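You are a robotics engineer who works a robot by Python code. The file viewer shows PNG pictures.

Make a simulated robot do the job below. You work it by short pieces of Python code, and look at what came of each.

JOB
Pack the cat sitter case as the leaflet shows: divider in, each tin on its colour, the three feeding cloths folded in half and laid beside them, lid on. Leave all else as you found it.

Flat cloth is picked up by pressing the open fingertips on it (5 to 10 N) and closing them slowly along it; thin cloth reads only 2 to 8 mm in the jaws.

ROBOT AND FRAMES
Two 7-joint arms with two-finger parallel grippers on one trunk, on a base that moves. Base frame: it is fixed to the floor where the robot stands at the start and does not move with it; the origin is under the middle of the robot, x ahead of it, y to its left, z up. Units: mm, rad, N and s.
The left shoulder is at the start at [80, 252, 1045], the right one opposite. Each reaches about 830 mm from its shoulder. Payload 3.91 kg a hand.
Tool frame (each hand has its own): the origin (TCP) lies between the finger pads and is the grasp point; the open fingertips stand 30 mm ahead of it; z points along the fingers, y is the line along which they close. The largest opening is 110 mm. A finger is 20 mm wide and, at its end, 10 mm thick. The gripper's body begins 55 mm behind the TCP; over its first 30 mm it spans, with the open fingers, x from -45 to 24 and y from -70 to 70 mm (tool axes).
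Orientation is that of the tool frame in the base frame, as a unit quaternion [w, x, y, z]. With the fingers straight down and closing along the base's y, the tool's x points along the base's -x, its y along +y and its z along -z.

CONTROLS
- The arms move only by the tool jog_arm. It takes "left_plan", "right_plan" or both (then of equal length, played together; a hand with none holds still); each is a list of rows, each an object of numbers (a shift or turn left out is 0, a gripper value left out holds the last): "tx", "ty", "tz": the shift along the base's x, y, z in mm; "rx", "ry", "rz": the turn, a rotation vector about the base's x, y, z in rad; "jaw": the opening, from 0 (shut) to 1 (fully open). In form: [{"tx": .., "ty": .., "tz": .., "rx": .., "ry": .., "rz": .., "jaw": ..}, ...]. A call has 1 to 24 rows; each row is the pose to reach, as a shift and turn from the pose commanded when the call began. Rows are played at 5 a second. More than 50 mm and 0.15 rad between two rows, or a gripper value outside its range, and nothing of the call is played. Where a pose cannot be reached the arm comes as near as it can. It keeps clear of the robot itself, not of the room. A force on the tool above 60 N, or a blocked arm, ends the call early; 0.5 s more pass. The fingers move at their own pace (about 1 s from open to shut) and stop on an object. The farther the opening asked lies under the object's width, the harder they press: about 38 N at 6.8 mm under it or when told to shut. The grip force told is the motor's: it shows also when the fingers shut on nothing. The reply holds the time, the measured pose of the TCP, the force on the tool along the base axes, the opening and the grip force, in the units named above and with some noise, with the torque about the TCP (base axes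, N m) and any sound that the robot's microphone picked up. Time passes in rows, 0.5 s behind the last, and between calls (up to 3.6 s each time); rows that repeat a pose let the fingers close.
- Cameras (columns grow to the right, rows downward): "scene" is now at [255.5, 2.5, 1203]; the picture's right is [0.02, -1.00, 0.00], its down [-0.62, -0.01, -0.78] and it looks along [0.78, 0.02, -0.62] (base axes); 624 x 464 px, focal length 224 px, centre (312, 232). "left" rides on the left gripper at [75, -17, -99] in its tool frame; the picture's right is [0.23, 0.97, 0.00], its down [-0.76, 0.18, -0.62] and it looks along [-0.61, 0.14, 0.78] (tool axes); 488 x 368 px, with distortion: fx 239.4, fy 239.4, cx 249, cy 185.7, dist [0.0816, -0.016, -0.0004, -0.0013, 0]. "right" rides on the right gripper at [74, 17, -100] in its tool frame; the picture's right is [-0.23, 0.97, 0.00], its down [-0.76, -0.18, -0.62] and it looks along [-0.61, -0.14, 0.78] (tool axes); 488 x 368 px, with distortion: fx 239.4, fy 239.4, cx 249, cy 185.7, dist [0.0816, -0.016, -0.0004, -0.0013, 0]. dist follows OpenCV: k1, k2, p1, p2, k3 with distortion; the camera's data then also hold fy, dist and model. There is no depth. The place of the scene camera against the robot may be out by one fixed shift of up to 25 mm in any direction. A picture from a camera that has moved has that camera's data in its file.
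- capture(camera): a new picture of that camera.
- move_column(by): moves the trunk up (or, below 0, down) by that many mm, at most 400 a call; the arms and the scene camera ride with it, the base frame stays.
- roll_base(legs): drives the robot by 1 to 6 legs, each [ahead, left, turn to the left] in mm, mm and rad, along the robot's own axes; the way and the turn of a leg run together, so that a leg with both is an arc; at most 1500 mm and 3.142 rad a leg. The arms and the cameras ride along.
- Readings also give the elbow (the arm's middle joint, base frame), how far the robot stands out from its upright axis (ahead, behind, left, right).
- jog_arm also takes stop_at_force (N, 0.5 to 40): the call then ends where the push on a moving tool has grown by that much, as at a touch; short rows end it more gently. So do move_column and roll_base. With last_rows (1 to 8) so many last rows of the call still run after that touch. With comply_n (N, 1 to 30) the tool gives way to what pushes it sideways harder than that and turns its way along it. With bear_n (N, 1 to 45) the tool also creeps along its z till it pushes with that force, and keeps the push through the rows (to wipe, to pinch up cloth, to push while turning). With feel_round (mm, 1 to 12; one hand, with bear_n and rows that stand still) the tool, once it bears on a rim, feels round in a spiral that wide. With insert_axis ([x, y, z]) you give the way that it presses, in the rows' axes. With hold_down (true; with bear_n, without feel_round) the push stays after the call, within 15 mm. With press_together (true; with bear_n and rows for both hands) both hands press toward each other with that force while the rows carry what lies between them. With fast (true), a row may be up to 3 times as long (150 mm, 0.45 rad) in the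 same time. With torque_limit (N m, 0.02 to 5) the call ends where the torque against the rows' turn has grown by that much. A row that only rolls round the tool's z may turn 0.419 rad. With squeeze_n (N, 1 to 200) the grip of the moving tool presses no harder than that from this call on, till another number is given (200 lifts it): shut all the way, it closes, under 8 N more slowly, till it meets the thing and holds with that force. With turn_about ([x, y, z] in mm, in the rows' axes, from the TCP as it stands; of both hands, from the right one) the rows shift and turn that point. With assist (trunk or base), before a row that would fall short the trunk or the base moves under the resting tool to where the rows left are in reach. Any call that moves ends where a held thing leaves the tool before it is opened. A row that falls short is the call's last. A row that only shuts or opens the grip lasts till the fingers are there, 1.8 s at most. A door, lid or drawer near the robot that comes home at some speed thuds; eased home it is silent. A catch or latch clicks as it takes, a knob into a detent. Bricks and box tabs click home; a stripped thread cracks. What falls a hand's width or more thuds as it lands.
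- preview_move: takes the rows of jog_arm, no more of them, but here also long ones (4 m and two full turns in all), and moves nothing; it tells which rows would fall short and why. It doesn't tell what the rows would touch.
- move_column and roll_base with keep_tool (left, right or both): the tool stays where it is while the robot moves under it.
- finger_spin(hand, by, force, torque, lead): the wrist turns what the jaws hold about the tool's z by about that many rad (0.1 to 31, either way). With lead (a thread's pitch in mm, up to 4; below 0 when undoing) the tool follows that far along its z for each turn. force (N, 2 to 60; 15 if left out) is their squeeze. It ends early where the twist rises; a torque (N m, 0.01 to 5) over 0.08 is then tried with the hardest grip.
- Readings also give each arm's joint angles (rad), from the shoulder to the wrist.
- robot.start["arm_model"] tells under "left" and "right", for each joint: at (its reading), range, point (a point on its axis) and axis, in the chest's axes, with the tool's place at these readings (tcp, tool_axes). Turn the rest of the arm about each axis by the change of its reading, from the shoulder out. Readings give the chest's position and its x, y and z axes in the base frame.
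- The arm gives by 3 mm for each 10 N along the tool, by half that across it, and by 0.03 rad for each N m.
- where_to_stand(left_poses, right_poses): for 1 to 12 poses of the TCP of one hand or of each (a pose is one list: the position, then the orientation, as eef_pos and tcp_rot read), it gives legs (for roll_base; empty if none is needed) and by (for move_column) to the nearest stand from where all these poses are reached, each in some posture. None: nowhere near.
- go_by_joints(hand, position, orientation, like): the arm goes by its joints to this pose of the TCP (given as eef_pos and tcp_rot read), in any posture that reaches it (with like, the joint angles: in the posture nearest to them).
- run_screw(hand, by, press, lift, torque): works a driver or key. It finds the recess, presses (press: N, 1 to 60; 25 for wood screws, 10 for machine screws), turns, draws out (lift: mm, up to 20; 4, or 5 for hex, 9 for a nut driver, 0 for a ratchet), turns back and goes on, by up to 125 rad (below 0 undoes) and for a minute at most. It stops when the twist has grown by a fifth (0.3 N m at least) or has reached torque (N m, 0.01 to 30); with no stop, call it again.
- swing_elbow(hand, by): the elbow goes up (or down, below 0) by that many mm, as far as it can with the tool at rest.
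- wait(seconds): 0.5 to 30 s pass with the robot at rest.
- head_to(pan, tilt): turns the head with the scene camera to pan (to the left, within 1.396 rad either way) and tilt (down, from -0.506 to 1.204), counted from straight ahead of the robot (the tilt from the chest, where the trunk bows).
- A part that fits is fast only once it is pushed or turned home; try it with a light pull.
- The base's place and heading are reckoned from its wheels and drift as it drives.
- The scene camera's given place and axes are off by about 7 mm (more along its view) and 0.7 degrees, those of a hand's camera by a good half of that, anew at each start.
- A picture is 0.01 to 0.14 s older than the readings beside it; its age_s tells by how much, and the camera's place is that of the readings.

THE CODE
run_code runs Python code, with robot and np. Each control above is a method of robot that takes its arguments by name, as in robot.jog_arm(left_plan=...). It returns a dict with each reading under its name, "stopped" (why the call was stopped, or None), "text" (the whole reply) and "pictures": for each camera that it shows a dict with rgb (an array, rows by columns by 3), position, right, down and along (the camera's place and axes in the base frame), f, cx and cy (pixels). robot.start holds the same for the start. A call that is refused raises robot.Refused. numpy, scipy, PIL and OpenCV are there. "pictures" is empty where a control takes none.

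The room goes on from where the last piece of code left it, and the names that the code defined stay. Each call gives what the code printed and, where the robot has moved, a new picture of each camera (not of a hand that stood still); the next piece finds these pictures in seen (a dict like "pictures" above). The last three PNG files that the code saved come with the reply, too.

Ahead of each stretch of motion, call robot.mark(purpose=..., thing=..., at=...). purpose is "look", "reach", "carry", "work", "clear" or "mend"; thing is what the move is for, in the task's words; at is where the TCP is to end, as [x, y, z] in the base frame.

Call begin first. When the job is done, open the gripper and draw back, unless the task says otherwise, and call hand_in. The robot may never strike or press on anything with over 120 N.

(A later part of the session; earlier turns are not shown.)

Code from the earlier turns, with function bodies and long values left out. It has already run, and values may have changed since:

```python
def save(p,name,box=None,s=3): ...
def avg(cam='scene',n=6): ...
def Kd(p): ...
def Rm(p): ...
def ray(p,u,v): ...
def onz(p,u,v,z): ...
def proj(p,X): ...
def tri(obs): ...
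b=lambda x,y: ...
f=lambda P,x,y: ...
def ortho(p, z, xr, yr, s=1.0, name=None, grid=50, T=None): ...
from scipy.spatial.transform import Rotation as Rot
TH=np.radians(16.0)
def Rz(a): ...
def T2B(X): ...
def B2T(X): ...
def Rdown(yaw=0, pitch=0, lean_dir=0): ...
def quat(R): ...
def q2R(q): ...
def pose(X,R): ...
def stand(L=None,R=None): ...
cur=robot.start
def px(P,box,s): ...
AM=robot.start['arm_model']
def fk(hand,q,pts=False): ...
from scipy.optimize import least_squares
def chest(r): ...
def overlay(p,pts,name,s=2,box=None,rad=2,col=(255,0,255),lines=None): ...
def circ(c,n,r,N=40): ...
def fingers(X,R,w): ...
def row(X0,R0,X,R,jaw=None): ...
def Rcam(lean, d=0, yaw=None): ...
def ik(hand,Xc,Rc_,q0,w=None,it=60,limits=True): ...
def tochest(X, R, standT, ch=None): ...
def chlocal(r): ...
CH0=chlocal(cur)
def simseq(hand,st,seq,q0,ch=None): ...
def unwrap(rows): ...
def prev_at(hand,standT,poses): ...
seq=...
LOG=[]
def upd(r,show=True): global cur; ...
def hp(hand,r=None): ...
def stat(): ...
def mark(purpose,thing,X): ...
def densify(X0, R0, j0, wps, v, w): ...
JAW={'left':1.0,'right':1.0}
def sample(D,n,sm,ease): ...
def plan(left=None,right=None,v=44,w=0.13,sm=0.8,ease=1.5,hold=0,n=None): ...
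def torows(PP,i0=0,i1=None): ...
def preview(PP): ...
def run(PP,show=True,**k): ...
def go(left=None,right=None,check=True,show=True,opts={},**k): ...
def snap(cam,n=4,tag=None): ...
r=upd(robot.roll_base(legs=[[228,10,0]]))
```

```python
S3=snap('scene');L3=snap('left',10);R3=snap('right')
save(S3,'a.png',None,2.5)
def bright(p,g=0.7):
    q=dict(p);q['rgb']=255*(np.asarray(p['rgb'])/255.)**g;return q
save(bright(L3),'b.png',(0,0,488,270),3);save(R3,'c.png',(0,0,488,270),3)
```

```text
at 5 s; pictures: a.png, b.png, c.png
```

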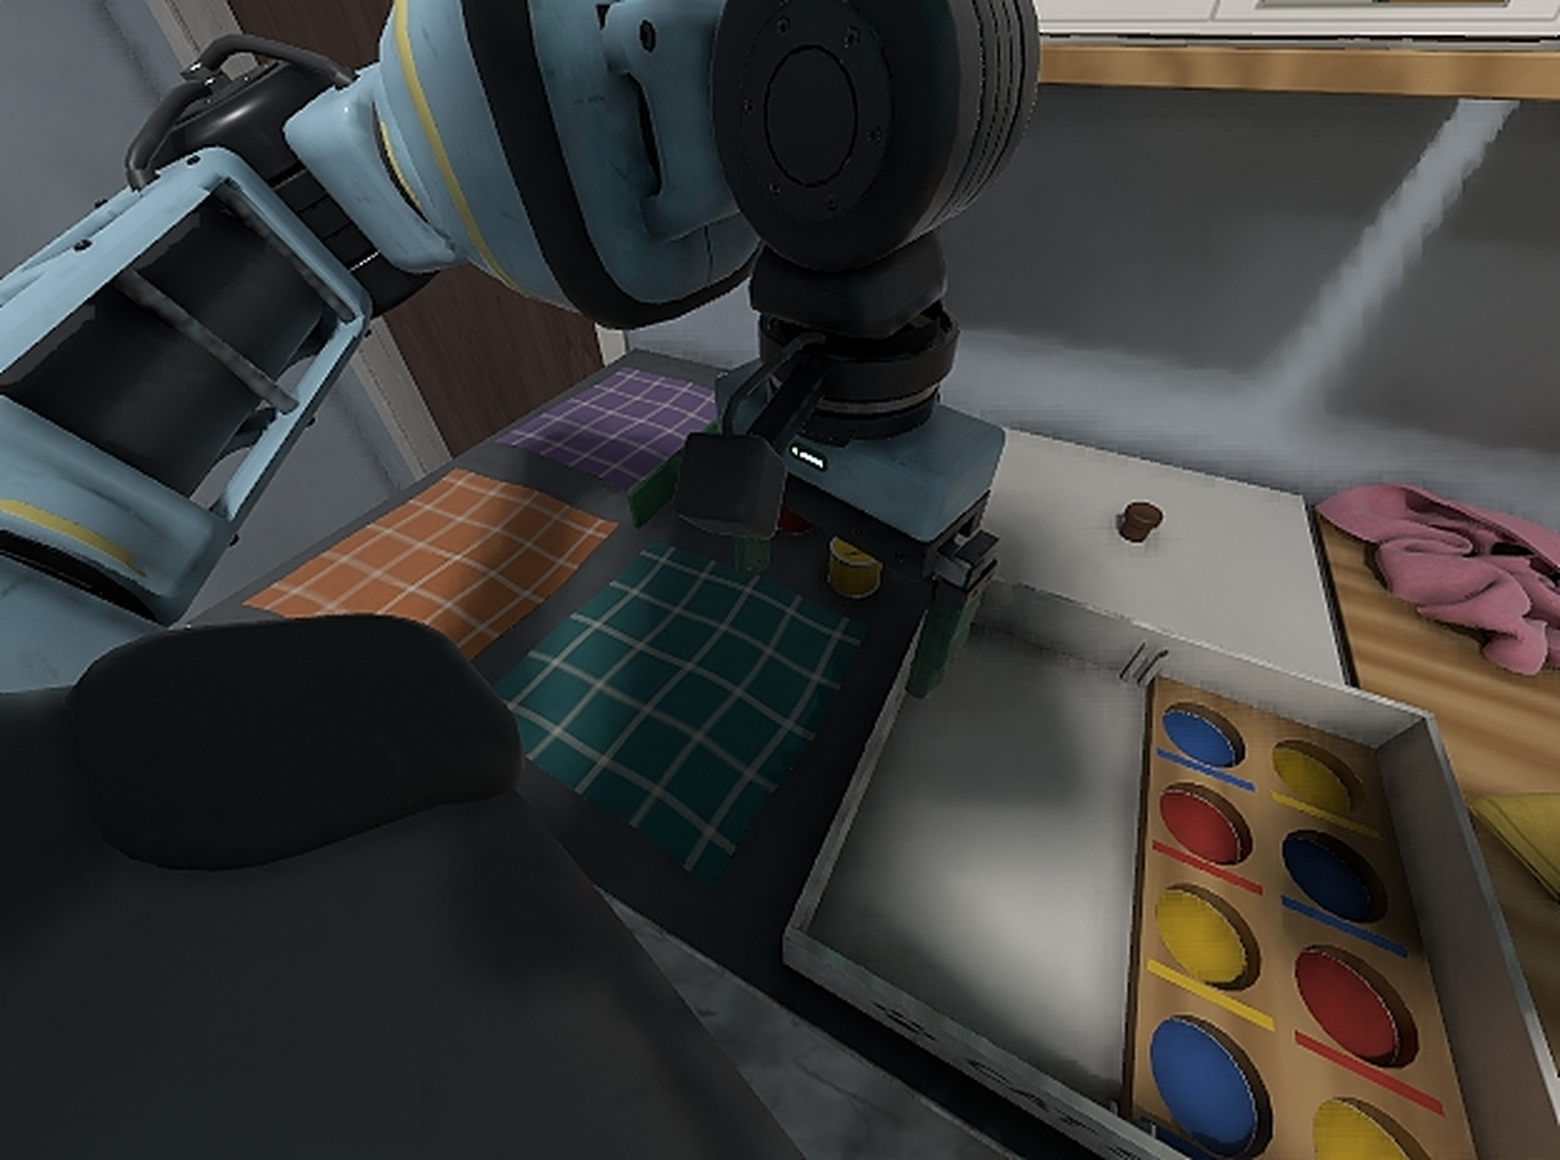

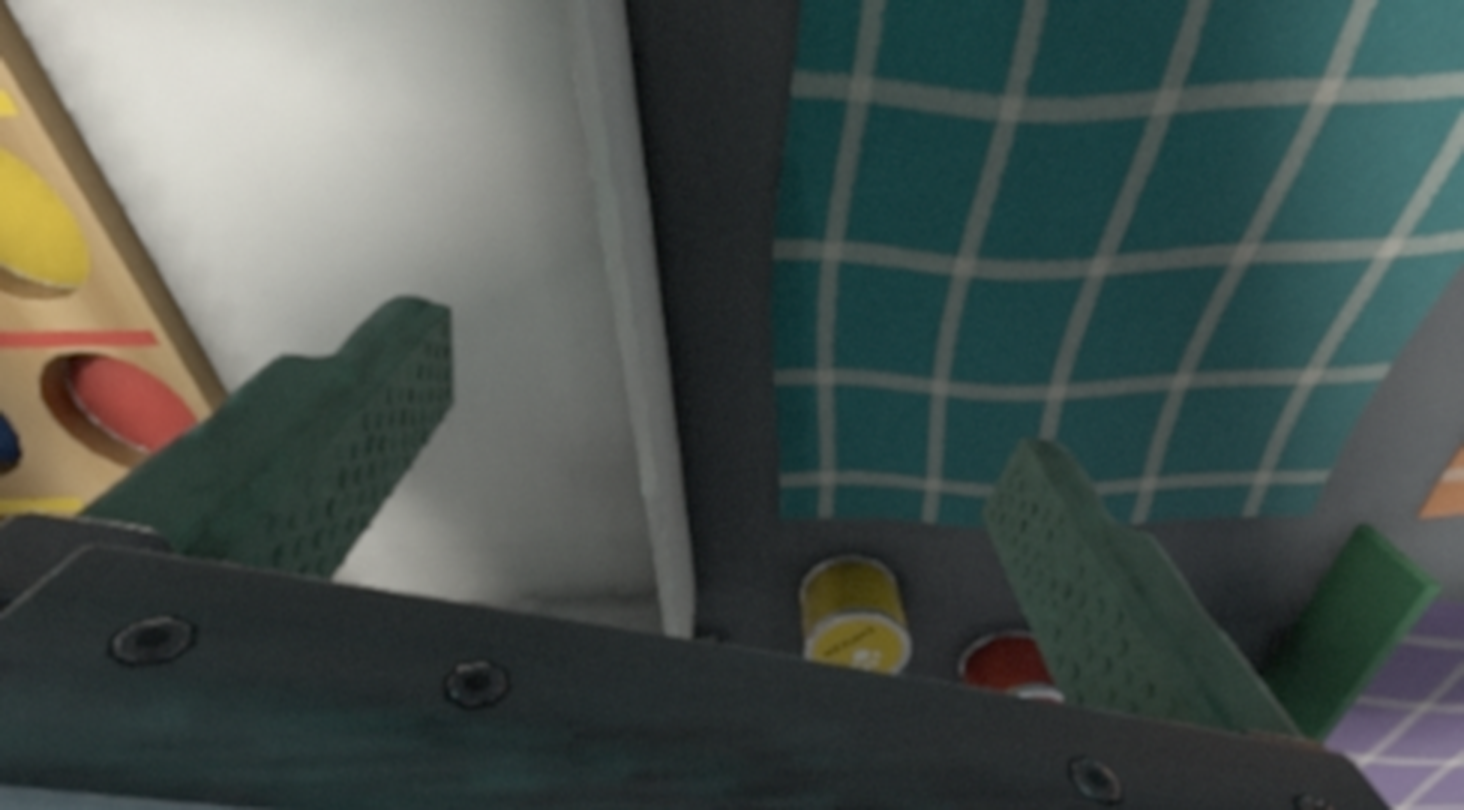

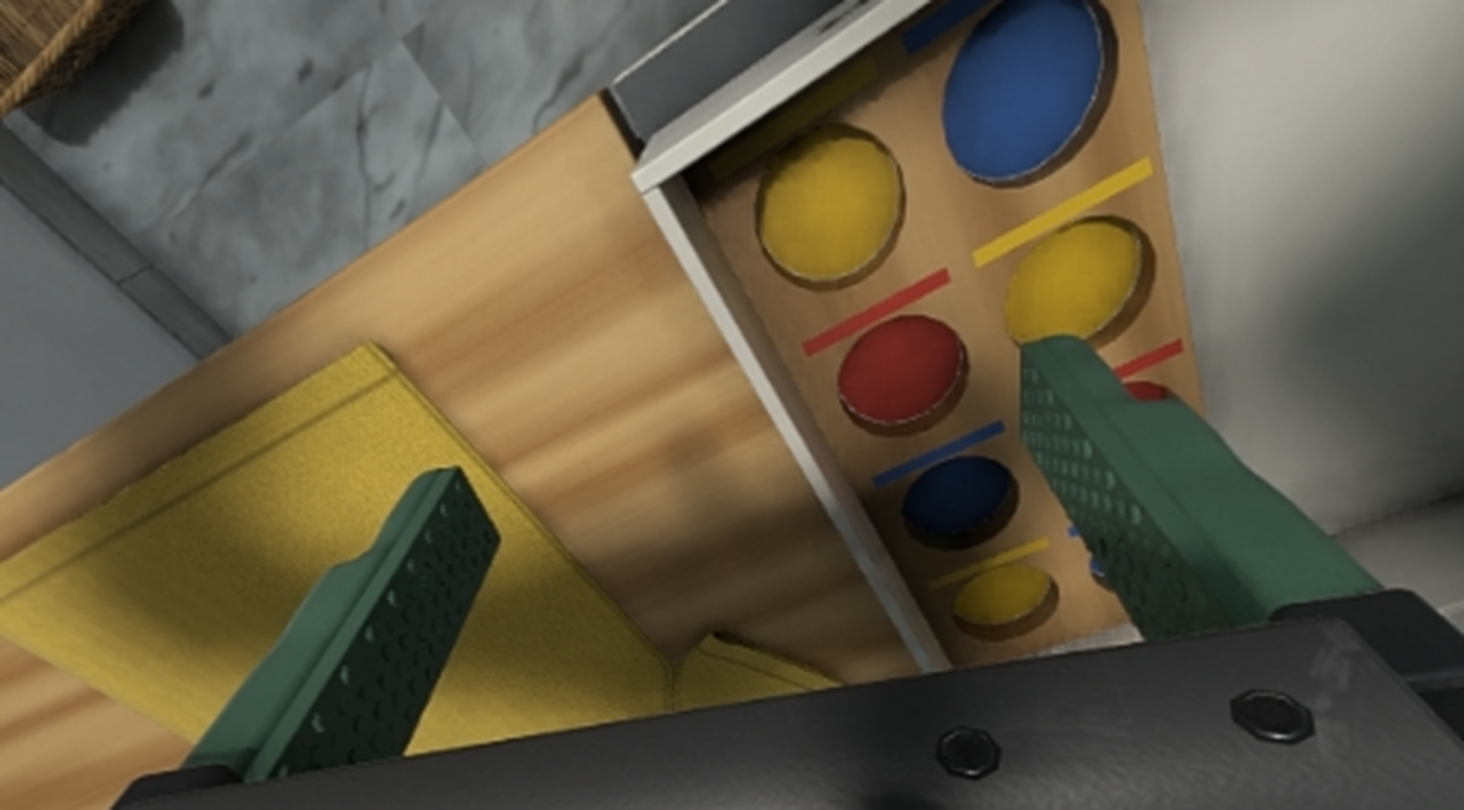

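```python
mark('reach','divider',[830,270,990])
r=go(left=[([830,270,990],Rdown(-1.6),0.6)],right=[([650,-470,990],Rdown(np.pi/2,0.35,np.pi/2),1.0)])
L4=snap('left',10);R4=snap('right');S4=snap('scene')
save(bright(L4),'b.png',(0,0,488,270),3);save(R4,'c.png',(0,0,488,270),3)
```

```text
NOT RUN n=16 right hand would fall short: row 9, 10, 11, 12, 13, 14, 15, 16 (row 9: joint 7 at its end (1 is at the shoulder); short by 4.0 mm and 0.052 rad; another posture of the arm reaches the last pose; with assist the robot looks for a place from which the rows are in reach)
Traceback (most recent call last):
  File "code17", line 3, in <module>
    r=go(left=[([830,270,990],Rdown(-1.6),0.6)],right=[([650,-470,990],Rdown(np.pi/2,0.35,np.pi/2),1.0)])
  File "code15", line 81, in go
    if 'every row is in reach' not in t: print('NOT RUN',t); raise Exception('preview')
                                                             ^^^^^^^^^^^^^^^^^^^^^^^^^^
Exception: preview
at 5 s; pictures: scene
```

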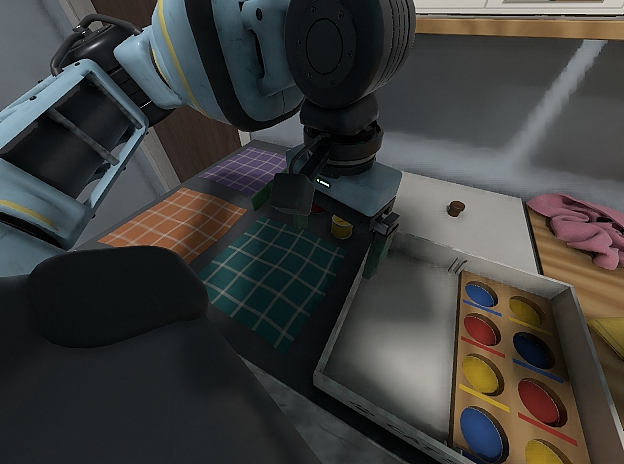

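```python
mark('reach','divider',[830,270,990])
r=go(left=[([830,270,990],Rdown(-1.6),0.6)],right=[([650,-450,960],Rcam(1.1,np.pi/2),1.0)])
L4=snap('left',10);R4=snap('right');S4=snap('scene')
save(bright(L4),'b.png',(0,0,488,270),3);save(R4,'c.png',(0,0,488,270),3)
```

```text
t 8.3 stopped: None
left [830.2 270.4 989.8] z [-0.003 -0.002 -1.   ] y [ 1.    -0.03  -0.003] F [-0.1 -0.1  0.2] M [-0.01 -0.02  0.01] w 67.0 ff 0.1
   q [ 2.32  1.22 -1.38  1.58  1.64 -1.92 -0.95] elb [ 583.  422. 1074.]
right [ 650.  -450.1  960.5] z [ 0.003  0.891 -0.454] y [ 1.    -0.004 -0.001] F [-0.3  0.1  0.1] M [-0.01 -0.01 -0.04] w 110.2 ff 0.0
   q [ 2.1   1.04 -1.48  1.46 -0.51  1.46 -1.47] elb [ 341. -631. 1037.]
left joints allow a turn about the tool's z of: [1.92, -3.84]
right joints allow a turn about the tool's z of: [4.887, -1.745]
at 8 s; pictures: scene, right, left, b.png, c.png
```

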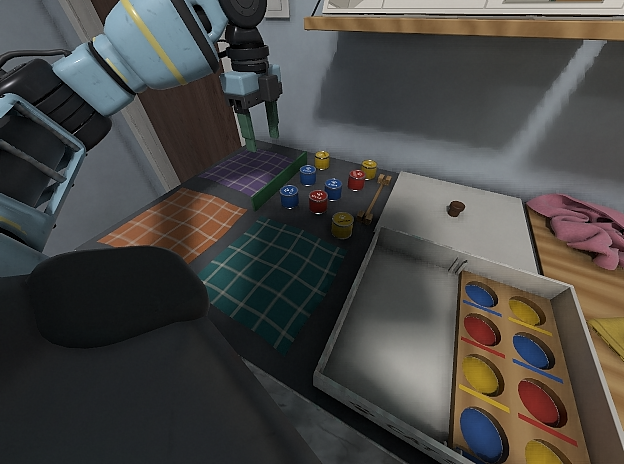

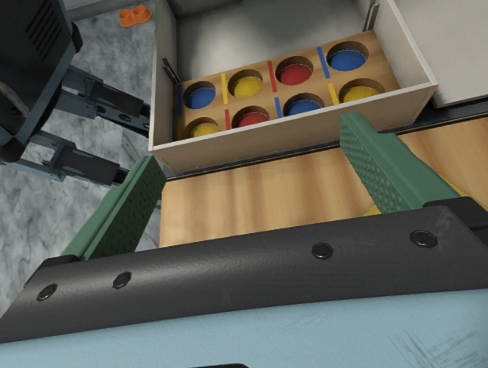

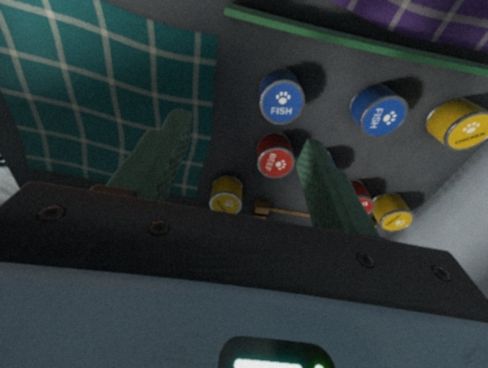

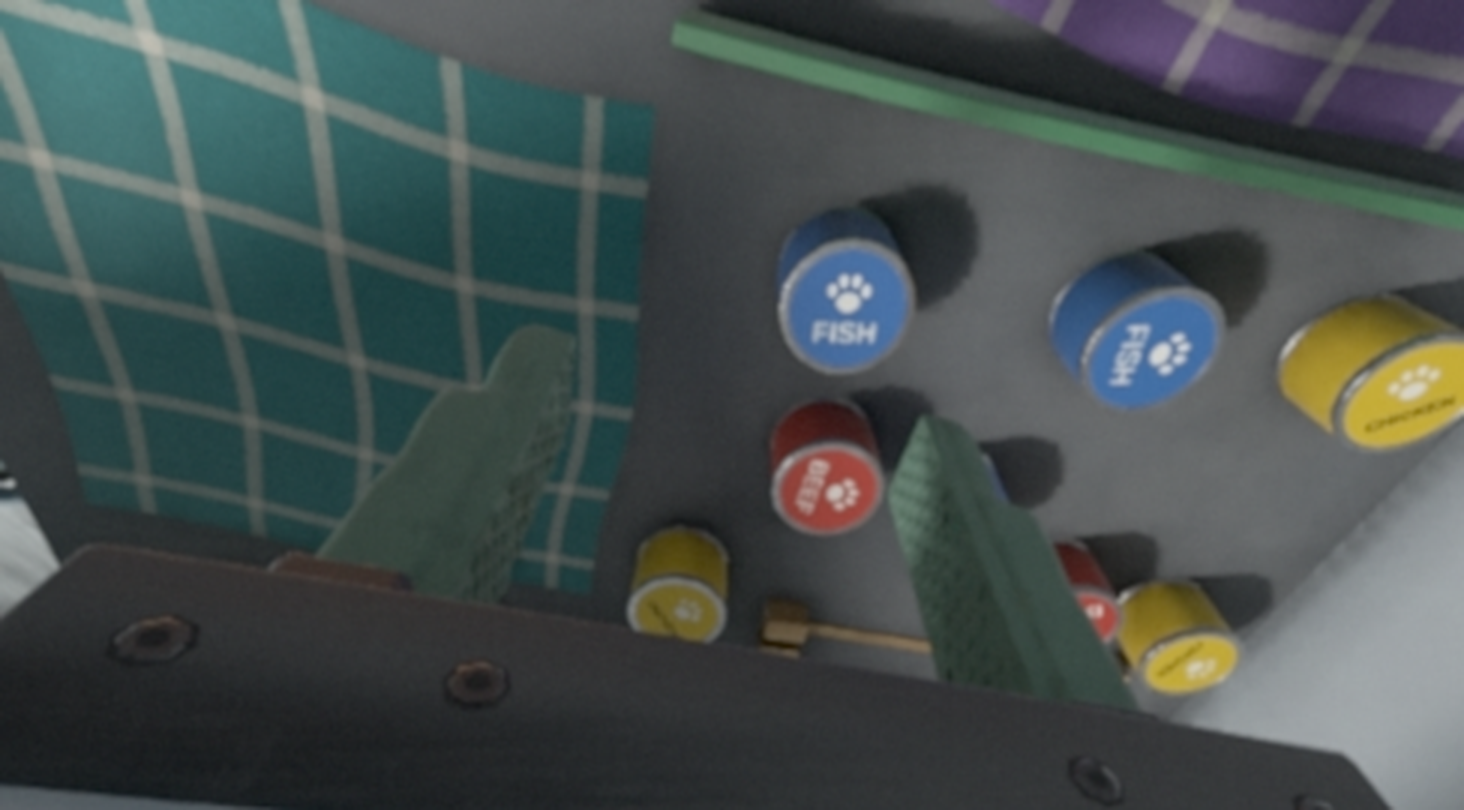

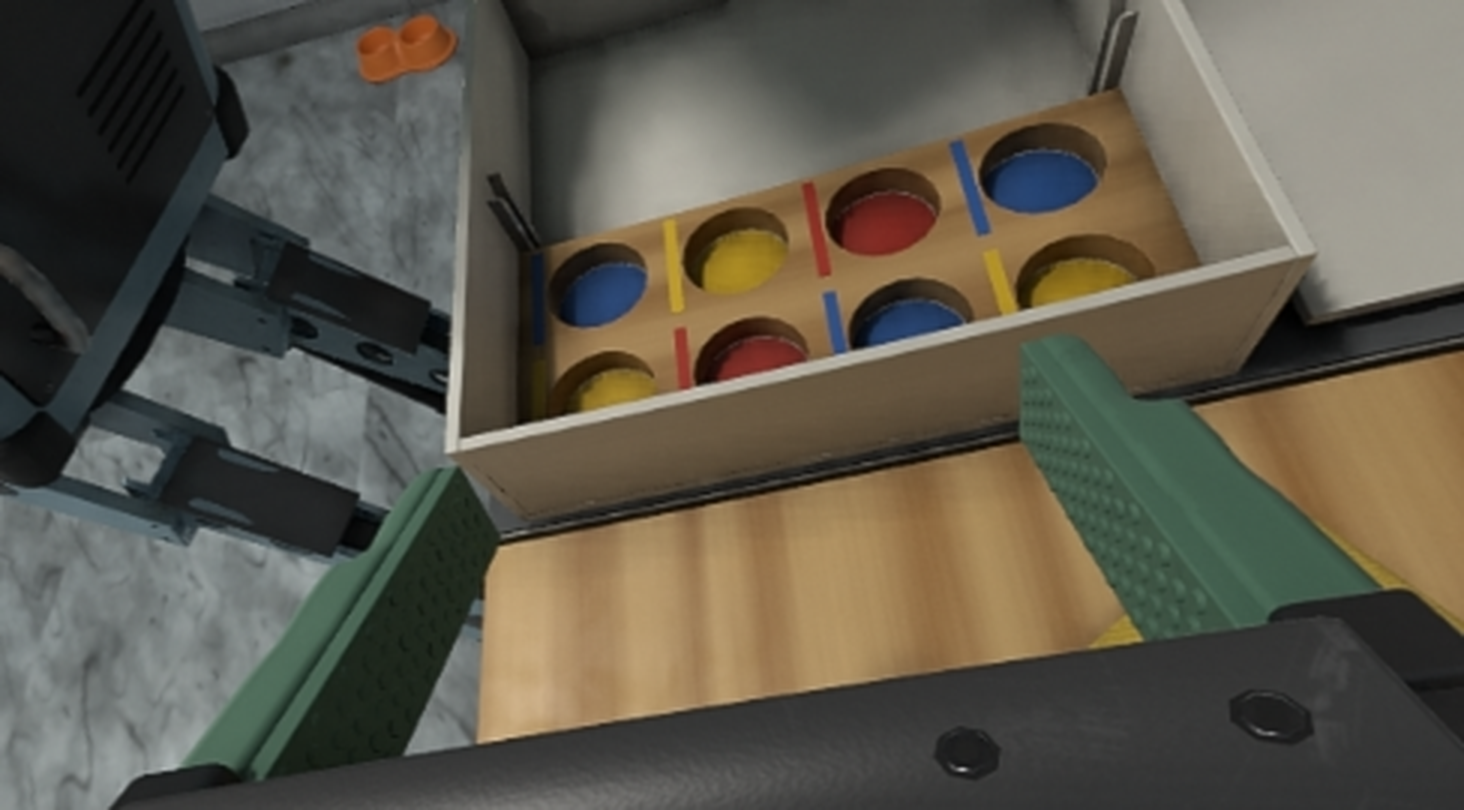

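```python
mark('look','case',[830,270,990])
r=upd(robot.head_to(pan=0.25,tilt=0.86),False)
S5=snap('scene')
save(bright(S5,0.8),'a.png',(250,200,560,464),5)
save(bright(S5,0.8),'b.png',(60,110,360,310),5)
save(bright(S4,0.8),'c.png',(180,130,480,300),5)
```

```text
at 10 s; pictures: scene, a.png, b.png, c.png
```

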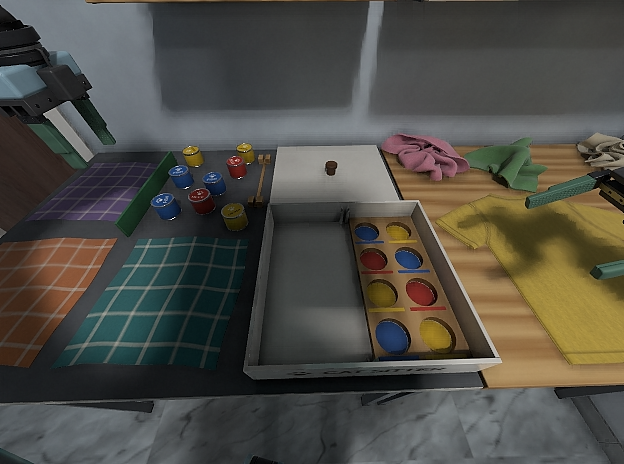

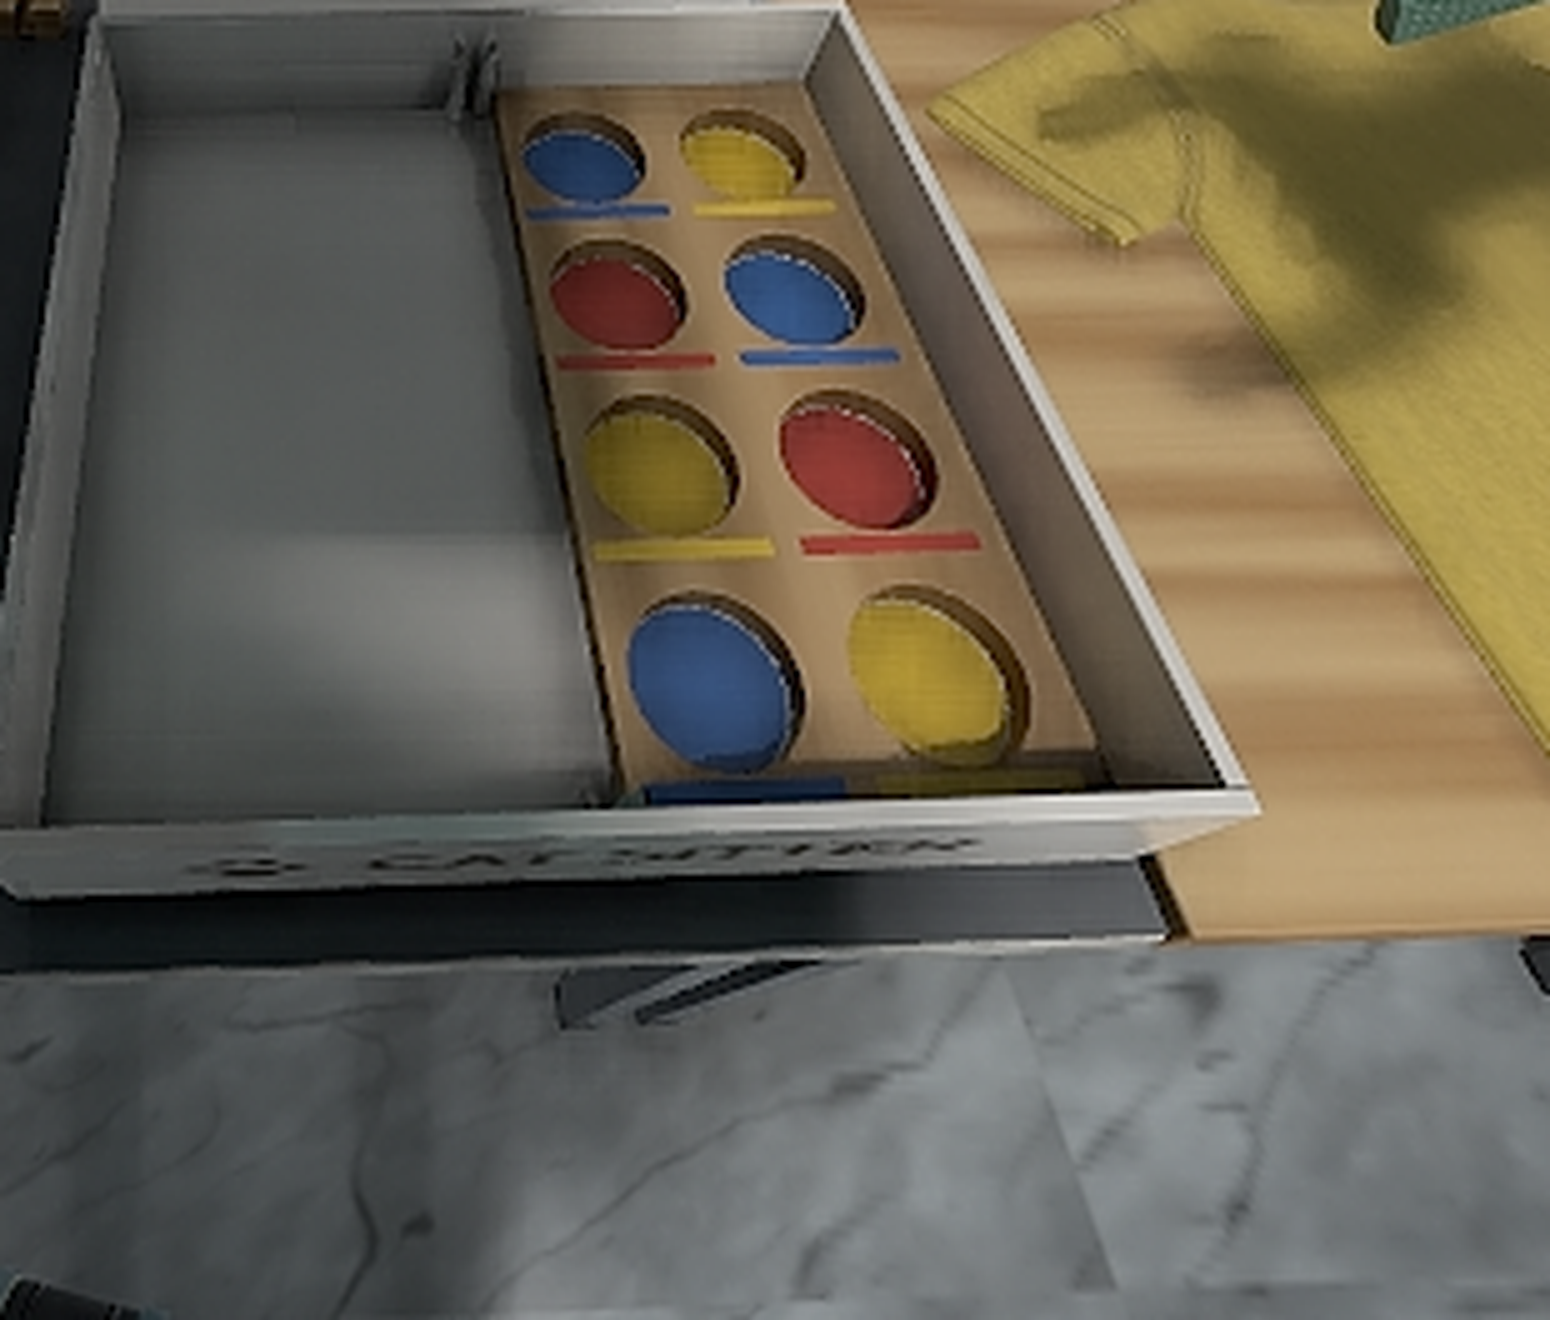

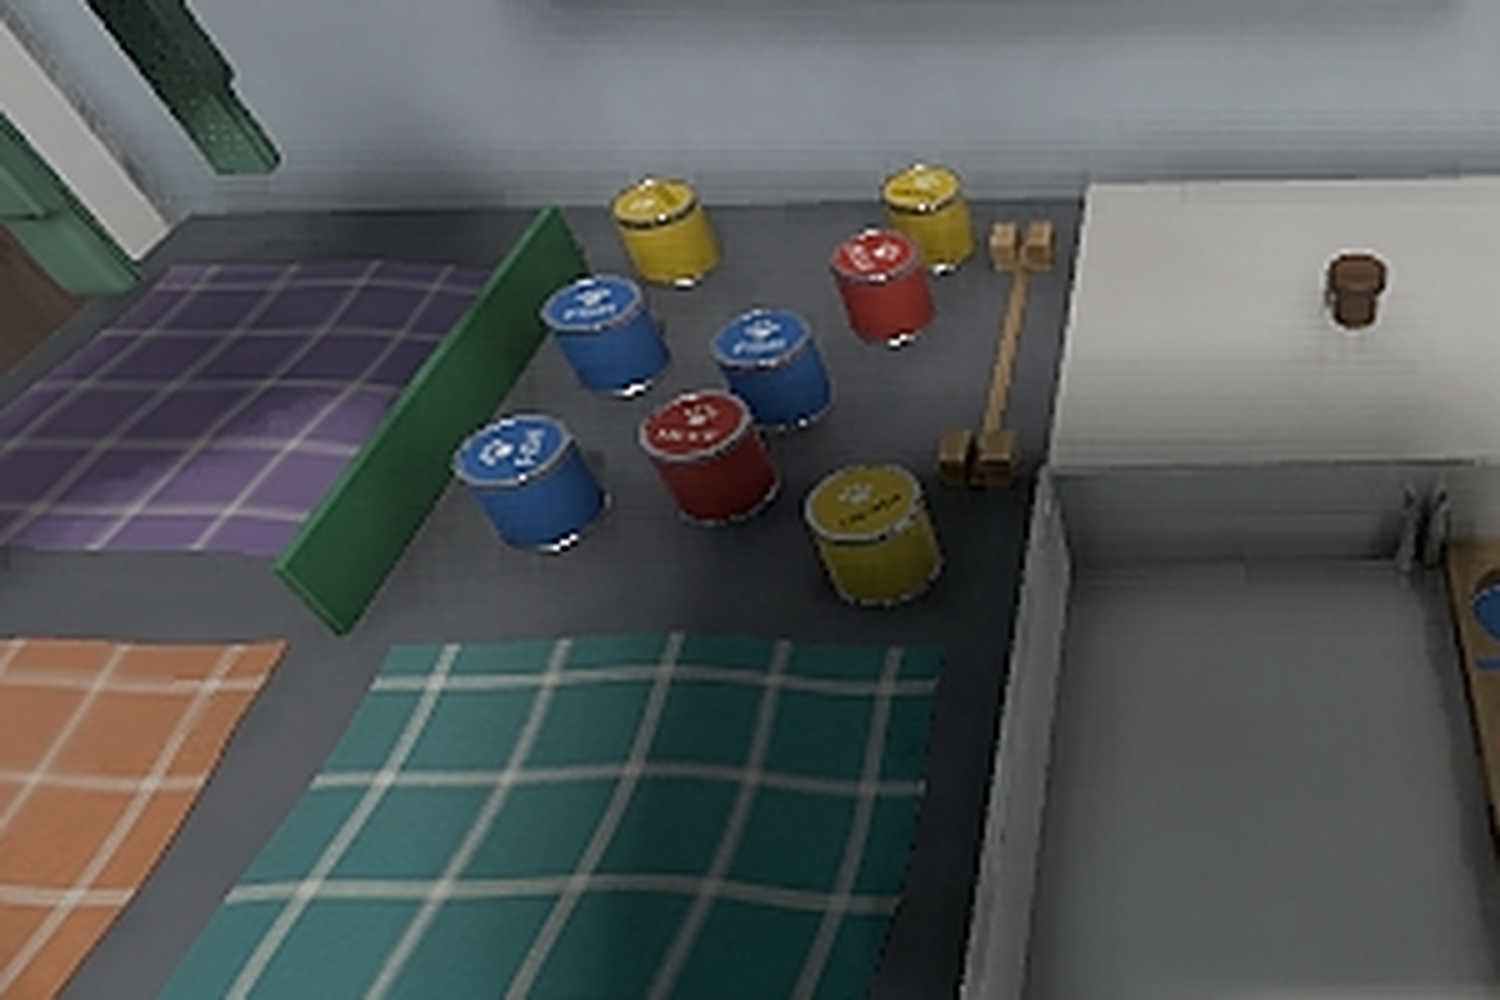

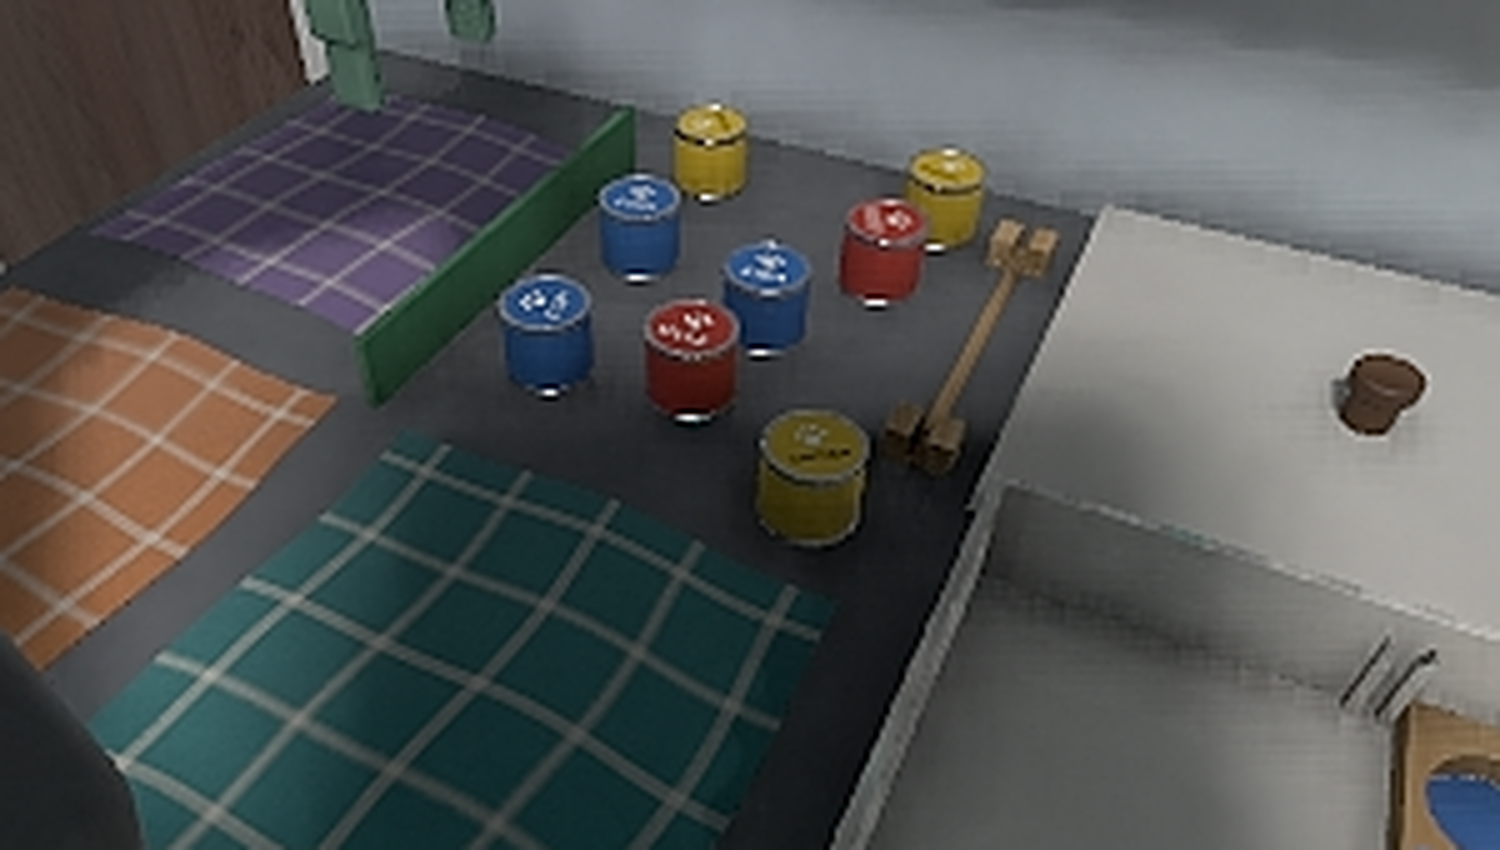

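```python
OBS=[];OBT=[]
def add(P,box,s,d,sig=0.5):
    for k,(x,y) in d.items(): OBS.append((P,k,x/s+box[0]-.5,y/s+box[1]-.5,sig))
def addT(P,box,s,hand,L,sig=0.8):
    for Xt,(x,y) in L: OBT.append((P,hand,np.array(Xt,float),x/s+box[0]-.5,y/s+box[1]-.5,sig))
add(S5,(250,200),5,dict(s3Ll=(527,213),s3Lr=(670,210),s3Rl=(695,209),s3Rr=(834,206),s2Ll=(558,362),s2Lr=(715,359),s2Rl=(741,358),s2Rr=(899,356),s1Ll=(595,551),s1Lr=(773,547),s1Rl=(801,546),s1Rr=(979,541),cnr=(1259,811),cfr=(843,3),trfl=(497,90)))
add(R3,(0,0),3,dict(s1Ll=(1149,166),s1Lr=(977,260),s1Rl=(947,274),s1Rr=(806,350),s2Ll=(1182,345),s2Rl=(1002,426),s2Rr=(876,483),s3Rl=(1046,543),cnr=(631,175)))
add(R4,(0,0),3,dict(s1Ll=(670,220),s1Lr=(677,311),s1Rl=(681,329),s2Ll=(809,183),s2Lr=(825,276),s2Rl=(829,292),s3Ll=(956,142),s3Lr=(984,235),s3Rl=(991,251),cnr=(446,452),cfr=(1316,254),trfl=(1118,89)))
add(L3,(0,0),3,dict(s2Ll=(155,339),t40=(826,480),t41=(933,487),t43=(1148,487),t44=(1262,479),t30=(825,377),t31=(940,388),t32=(1057,390),t33=(1182,381),t34=(1310,375),t20=(831,252),t21=(963,266),t22=(1100,267),t23=(1243,252),t24=(1388,246),t10=(860,89),t11=(1010,106),t12=(1166,102),t13=(1325,93),Y1=(857,645)))
add(L3,(0,0),3,dict(dnt=(1434,586),dnb=(1365,528)),1.0)
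add(L4,(0,0),3,dict(t44=(591,181),t43=(587,308),t42=(585,408),t41=(567,490),t40=(553,556),t34=(458,151),t33=(466,287),t24=(314,99),t23=(333,243),t22=(355,359),t21=(364,455),t14=(148,42),t13=(190,199),t12=(226,323),t11=(250,421),t10=(254,504),B1=(847,305),B2=(1152,346),RA=(826,489),Y1=(677,612),Y3=(1190,660),Y2=(1412,389),dnt=(673,35)))
add(S5,(60,110),5,dict(t44=(437,683),t43=(551,678),t42=(667,671),t41=(775,678),t40=(887,686),t34=(385,779),t33=(508,777),t32=(634,768),t31=(754,778),t30=(874,787),t24=(308,889),t23=(443,889),t22=(580,883),t21=(713,889),t20=(843,902),B1=(514,451),B2=(593,305),B3=(763,339),RA=(697,425),RB=(877,255),Y1=(865,503),Y2=(655,203),Y3=(922,188),dnt=(280,569),dnb=(338,633),dft=(549,208)))
add(S4,(180,130),5,dict(t44=(419,471),t43=(501,505),t42=(591,535),t41=(678,577),t40=(772,618),t34=(360,533),t33=(451,569),t32=(546,604),t31=(638,652),t30=(734,704),t24=(288,598),t23=(382,642),t22=(481,684),t21=(575,735),t20=(679,802),t14=(206,677),t13=(298,721),t12=(392,771),t11=(495,830),B1=(545,301),B2=(640,197),B3=(767,266),RA=(692,327),RB=(886,221),Y1=(814,446),Y2=(711,123),Y3=(946,171),dnt=(360,339),dnb=(376,404),dft=(624,108)))
add(S3,(0,0),2.5,dict(s3Ll=(1158,750),s3Lr=(1253,787),s2Ll=(1154,845),s2Lr=(1261,890),s1Ll=(1149,965),s1Lr=(1272,1025),s1Rl=(1297,1036),s1Rr=(1443,1109),s2Rl=(1283,900),s2Rr=(1406,951),s3Rl=(1272,795)),0.7)
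addT(R3,(0,0),3,'right',[((10,55.1,30),(1022,345)),((-10,55.1,30),(1022,438)),((10,-55.1,30),(460,467)),((-10,-55.1,30),(500,540))])
addT(L3,(0,0),3,'left',[((10,-55.1,30),(452,308)),((-10,-55.1,30),(453,402)),((10,55.1,30),(1025,443)),((-10,55.1,30),(985,515))])
addT(L4,(0,0),3,'left',[((10,-33.5,30),(574,338)),((10,33.5,30),(922,418)),((-10,33.5,30),(890,495))])
CAL={'scene':np.zeros(6),'left':np.zeros(6),'right':np.zeros(6),'shift':np.zeros(3)}
def corr(p,cal=None,own=None):
    cal=cal or CAL; c=cal[p['cam']]; q=dict(p); R=Rm(p)
    pos=np.array(p['position'],float)+R.T@c[:3]; R=Rot.from_rotvec(c[3:]).as_matrix()@R
    if p['cam']=='scene': pos=pos+Rz(p['r']['robot x, y, heading'][2])@cal['shift']
    if own is not None:
        D=Rot.from_rotvec(own[3:]).as_matrix(); c0=np.array(p['r'][p['cam']+'_eef_pos']) if p['cam']!='scene' else pos
        pos=c0+D@(pos-c0)+own[:3]; R=R@D.T
    q['position']=pos;q['right'],q['down'],q['along']=R;return q
PTS={};OWN={}
def BA(groups=[],verbose=True):
    pics=[]
    for o in OBS:
        if not any(o[0] is q for q in pics): pics.append(o[0])
    pid={id(q):i for i,q in enumerate(pics)}
    names=sorted({o[1] for o in OBS}); ni={n:i for i,n in enumerate(names)}
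    X0=[]
    for n in names:
        if n in PTS: X0.append(T2B(PTS[n]))
        else:
            o=[o for o in OBS if o[1]==n][0]; X0.append(onz(corr(o[0]),o[2],o[3],815))
    x0=np.r_[CAL['scene'],CAL['left'],CAL['right'],CAL['shift'],np.concatenate([OWN.get(id(q),np.zeros(6)) for q in pics]),np.ravel(X0)]
    by=[([ni[o[1]] for o in OBS if o[0] is q],np.array([o[2:5] for o in OBS if o[0] is q])) for q in pics]
    def un(x):
        cal={'scene':x[:6],'left':x[6:12],'right':x[12:18],'shift':x[18:21]}
        return cal,x[21:21+6*len(pics)].reshape(-1,6),x[21+6*len(pics):].reshape(-1,3)
    def res(x,parts=False):
        cal,own,X=un(x);r=[];pp=[]
        for i,q in enumerate(pics):
            ii,uv=by[i]; e=(proj(corr(q,cal,own[i]),X[ii])-uv[:,:2]);pp.append(e);r.append((e/uv[:,2:]).ravel())
            r.append(own[i]/([.5,.5,.5,.001,.001,.001] if q['cam']=='scene' else [2,2,2,.004,.004,.004]))
        for q,h,Xt,u,v,sg in OBT:
            W=np.array(q['r'][h+'_eef_pos'])+q2R(q['r'][h+'_tcp_rot'])@Xt
            e=proj(corr(q,cal),W)[0]-[u,v];pp.append(e);r.append(e/sg)
        r+=[cal['scene']/[4,4,7,.008,.008,.008],cal['shift']/14,cal['left']/[2.5,2.5,4,.005,.005,.005],cal['right']/[2.5,2.5,4,.005,.005,.005]]
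        for g,sg in groups:
            z=np.array([X[ni[n],2] for n in g if n in ni]);r.append((z-z.mean())/sg)
        r.append((X[:,2]-815)/100)
        return pp if parts else np.concatenate(r)
    s=least_squares(res,x0,loss='soft_l1',f_scale=2,x_scale='jac',max_nfev=25)
    cal,own,X=un(s.x);CAL.update({k:v.copy() for k,v in cal.items()})
    for n in names: PTS[n]=B2T(X[ni[n]])
    pp=res(s.x,True)
    for i,q in enumerate(pics):
        OWN[id(q)]=own[i].copy()
        if verbose: print(q['cam'],q['r']['t'],'rms %.2f max %.2f'%(np.sqrt((pp[i]**2).mean()),abs(pp[i]).max()),names[by[i][0][np.argmax(abs(pp[i]).max(1))]],B2T(own[i][:3]).round(1),B2T(own[i][3:]).round(4))
    if verbose:
        print('tool pts',np.round(pp[len(pics):],1).tolist())
        for k,v in CAL.items():print(k,v.round(4))
GR=[([f's{i}{c}{e}' for i in range(4) for c in 'LR' for e in 'lr']+['trfl'],0.3),(['B1','B2','B3','Y1','Y2','Y3','RA','RB'],0.3),(['cnr','cfr','cnl','cfl'],0.3),(['dnt','dft'],0.3)]
BA(GR)
for k,v in PTS.items(): print(k,v.round(1))
```

```text
scene 9.6 rms 0.43 max 1.61 cfr [ 0.6 -0.7  0.7] [-0.0016 -0.0021  0.0001]
right 5.0 rms 0.21 max 0.35 s1Lr [-1.1 -1.7  3.8] [-0.0004  0.0011  0.0061]
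right 8.3 rms 0.77 max 3.55 cfr [-5.6 -0.2 -1.7] [-0.0002  0.0038  0.0056]
left 5.0 rms 0.45 max 1.50 dnt [-3.6 -3.7  5.7] [0.001  0.0099 0.0055]
left 8.3 rms 0.49 max 1.88 Y1 [-3.8 -4.   6.2] [-0.0117  0.0145  0.0042]
scene 8.3 rms 1.40 max 10.08 t14 [-0.2  0.  -0.2] [-0.0002  0.0012  0.0002]
scene 5.0 rms 0.36 max 0.80 s1Rr [-0.4  0.3 -0.4] [ 0.001   0.0008 -0.0003]
tool pts [[0.6, -0.2], [-0.0, 1.1], [-0.7, -1.5], [0.7, 0.0], [5.7, 0.0], [5.6, 1.3], [-0.7, -0.7], [-1.9, 1.0], [4.4, -1.0], [0.0, -1.0], [-1.3, 0.1]]
scene [-1.4032  0.4271  6.6446  0.0044  0.0029  0.0084]
left [ 0.7221  5.6237  1.7499  0.0073 -0.0005  0.017 ]
right [ 2.7923 -1.3751  4.3763  0.0006  0.0004  0.0065]
shift [-1.1486 -0.7723 -7.2653]
B1 [864.8 244.3 821.6]
B2 [983.8 253.1 821.4]
B3 [952.8 153.6 821.5]
RA [880.8 163.2 821.7]
RB [1029.9  110.7  821.5]
Y1 [825.8  72.  821.7]
Y2 [1088.   256.7  821.3]
Y3 [1100.8   98.6  821.4]
cfr [ 824.9 -328.3  850.8]
cnr [ 515.9 -335.5  850.9]
dft [1074.6  310.2  825.5]
dnb [763.8 279.9 813.6]
dnt [788.9 309.6 825.5]
s1Ll [ 601.9 -191.6  810.5]
s1Lr [ 602.3 -249.7  810.5]
s1Rl [ 602.5 -260.3  810.3]
s1Rr [ 602.7 -318.5  810.5]
s2Ll [ 672.5 -190.4  810.4]
s2Lr [ 672.9 -249.   810.3]
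s2Rl [ 673.1 -259.7  810.4]
s2Rr [ 673.7 -317.4  810.5]
s3Ll [ 743.1 -189.5  810.4]
s3Lr [ 743.5 -248.4  810.3]
s3Rl [ 744.1 -259.1  810.4]
s3Rr [ 743.7 -316.2  810.4]
t10 [602.5  61.  789.2]
t11 [609.4 110.7 786.4]
t12 [611.  160.3 787.3]
t13 [611.4 209.5 787.1]
t14 [622.7 264.2 804.2]
t20 [650.7  53.8 790.1]
t21 [658.9 104.3 786.7]
t22 [661.7 155.2 785.8]
t23 [659.8 205.5 785. ]
t24 [661.1 256.1 784.2]
t30 [697.5  52.7 794.2]
t31 [702.4  99.5 795.8]
t32 [700.3 142.2 805.9]
t33 [710.2 201.7 785. ]
t34 [710.1 252.1 783.6]
t40 [752.8  58.1 785.1]
t41 [757.5 106.9 785.6]
t42 [763.3 156.  784. ]
t43 [761.1 204.8 784.3]
t44 [759.7 254.1 783.2]
trfl [ 815.1 -185.5  810.5]
at 10 s; pictures: none, as the robot has not moved
```

```python
GR.append(([f't{i}{j}' for i in range(5) for j in range(5)]+['dnb'],3))
for k in list(PTS):
    if k[0]=='t' and k!='trfl' or k=='dnb': del PTS[k]
BA(GR,False);BA(GR,False);BA(GR)
for k,v in PTS.items(): print(k,v.round(1))
def C(p): return corr(p,CAL,OWN.get(id(p)))
def fing(p,h): return fingers(np.array(p['r'][h+'_eef_pos']),q2R(p['r'][h+'_tcp_rot']),p['r'][h+'_gripper_width'])
overlay(bright(corr(L3)),T2B(list(PTS.values())),'a.png',s=3,box=(0,0,488,270),lines=fing(L3,'left'))
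overlay(bright(corr(L4)),T2B(list(PTS.values())),'b.png',s=3,box=(0,0,488,270),lines=fing(L4,'left'))
overlay(bright(C(S5)),T2B(list(PTS.values())),'c.png',s=2.5,lines=fing(S5,'left')+fing(S5,'right'))
```

```text
scene 9.6 rms 0.22 max 0.40 t32 [ 0.  -0.1  0.4] [-0.0001 -0.0006  0.0002]
right 5.0 rms 0.19 max 0.32 s1Lr [ 0.6  0.5 -3. ] [-0.001   0.0015  0.0013]
right 8.3 rms 0.18 max 0.35 s1Rl [-1.5 -0.4 -6.9] [-0.0044  0.0028  0.0011]
left 5.0 rms 0.34 max 1.05 dnt [0.4 0.5 4.4] [-0.003   0.0008  0.0012]
left 8.3 rms 0.27 max 0.77 t40 [ 0.5 -0.7  7. ] [-0.0019 -0.0031 -0.0001]
scene 8.3 rms 0.48 max 1.25 t34 [ 0.  -0.1 -0.2] [-0.0005  0.0003 -0.0002]
scene 5.0 rms 0.31 max 0.60 s2Ll [-0.1  0.2 -0.1] [ 0.0004  0.0002 -0.0001]
tool pts [[0.4, -0.6], [-0.1, 0.7], [-0.9, -0.8], [0.7, 0.6], [0.1, 0.1], [0.9, 2.4], [0.4, -1.3], [-1.1, 1.2], [0.4, -1.0], [-0.0, -1.5], [-1.4, 0.5]]
scene [-0.9519 -0.7959  6.7446 -0.0047 -0.0002 -0.0031]
left [ 1.2781  4.7311  6.0719  0.0069 -0.0015  0.0055]
right [ 3.0977 -1.9939  4.4769  0.0041  0.0025  0.0008]
shift [ -0.7222   2.1672 -13.9226]
B1 [874.4 247.3 819.8]
B2 [994.8 254.1 819.7]
B3 [960.8 154.1 819.8]
RA [889.2 165.9 819.9]
RB [1037.9  110.5  819.8]
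Y1 [832.8  75.  819.7]
Y2 [1102.1  256.1  819.7]
Y3 [1111.1   97.1  819.8]
cfr [ 829.4 -333.3  842.1]
cnr [ 518.1 -332.9  842.1]
dft [1091.1  313.7  822.5]
dnt [799.4 313.7 822.5]
s1Ll [ 606.8 -188.9  800.4]
s1Lr [ 606.6 -247.5  800.4]
s1Rl [ 606.8 -258.2  800.2]
s1Rr [ 606.3 -317.   800.4]
s2Ll [ 678.5 -188.5  800.4]
s2Lr [ 678.2 -247.8  800.3]
s2Rl [ 678.3 -258.5  800.4]
s2Rr [ 678.2 -316.9  800.4]
s3Ll [ 749.9 -188.6  800.4]
s3Lr [ 749.6 -248.   800.3]
s3Rl [ 750.2 -258.7  800.4]
s3Rr [ 749.5 -316.9  800.4]
trfl [ 822.2 -185.5  800.4]
dnb [800.3 315.1 779.4]
t10 [611.2  67.9 778.2]
t11 [618.8 118.1 776.6]
t12 [621.  168.  778.4]
t13 [621.9 217.3 779.2]
t14 [622.  266.8 778.4]
t20 [660.9  60.  778.1]
t21 [668.5 110.6 778. ]
t22 [671.9 161.9 777.9]
t23 [670.5 212.4 778. ]
t24 [672.3 262.8 778.1]
t30 [711.   59.1 778.3]
t31 [718.1 108.5 777.8]
t32 [721.4 157.3 779.8]
t33 [720.8 207.6 778.8]
t34 [721.2 257.9 778.3]
t40 [761.9  62.5 778.2]
t41 [767.1 111.6 779.3]
t42 [773.1 160.7 778.1]
t43 [771.6 209.8 779.2]
t44 [770.7 259.1 778.7]
at 10 s; pictures: a.png, b.png, c.png
```

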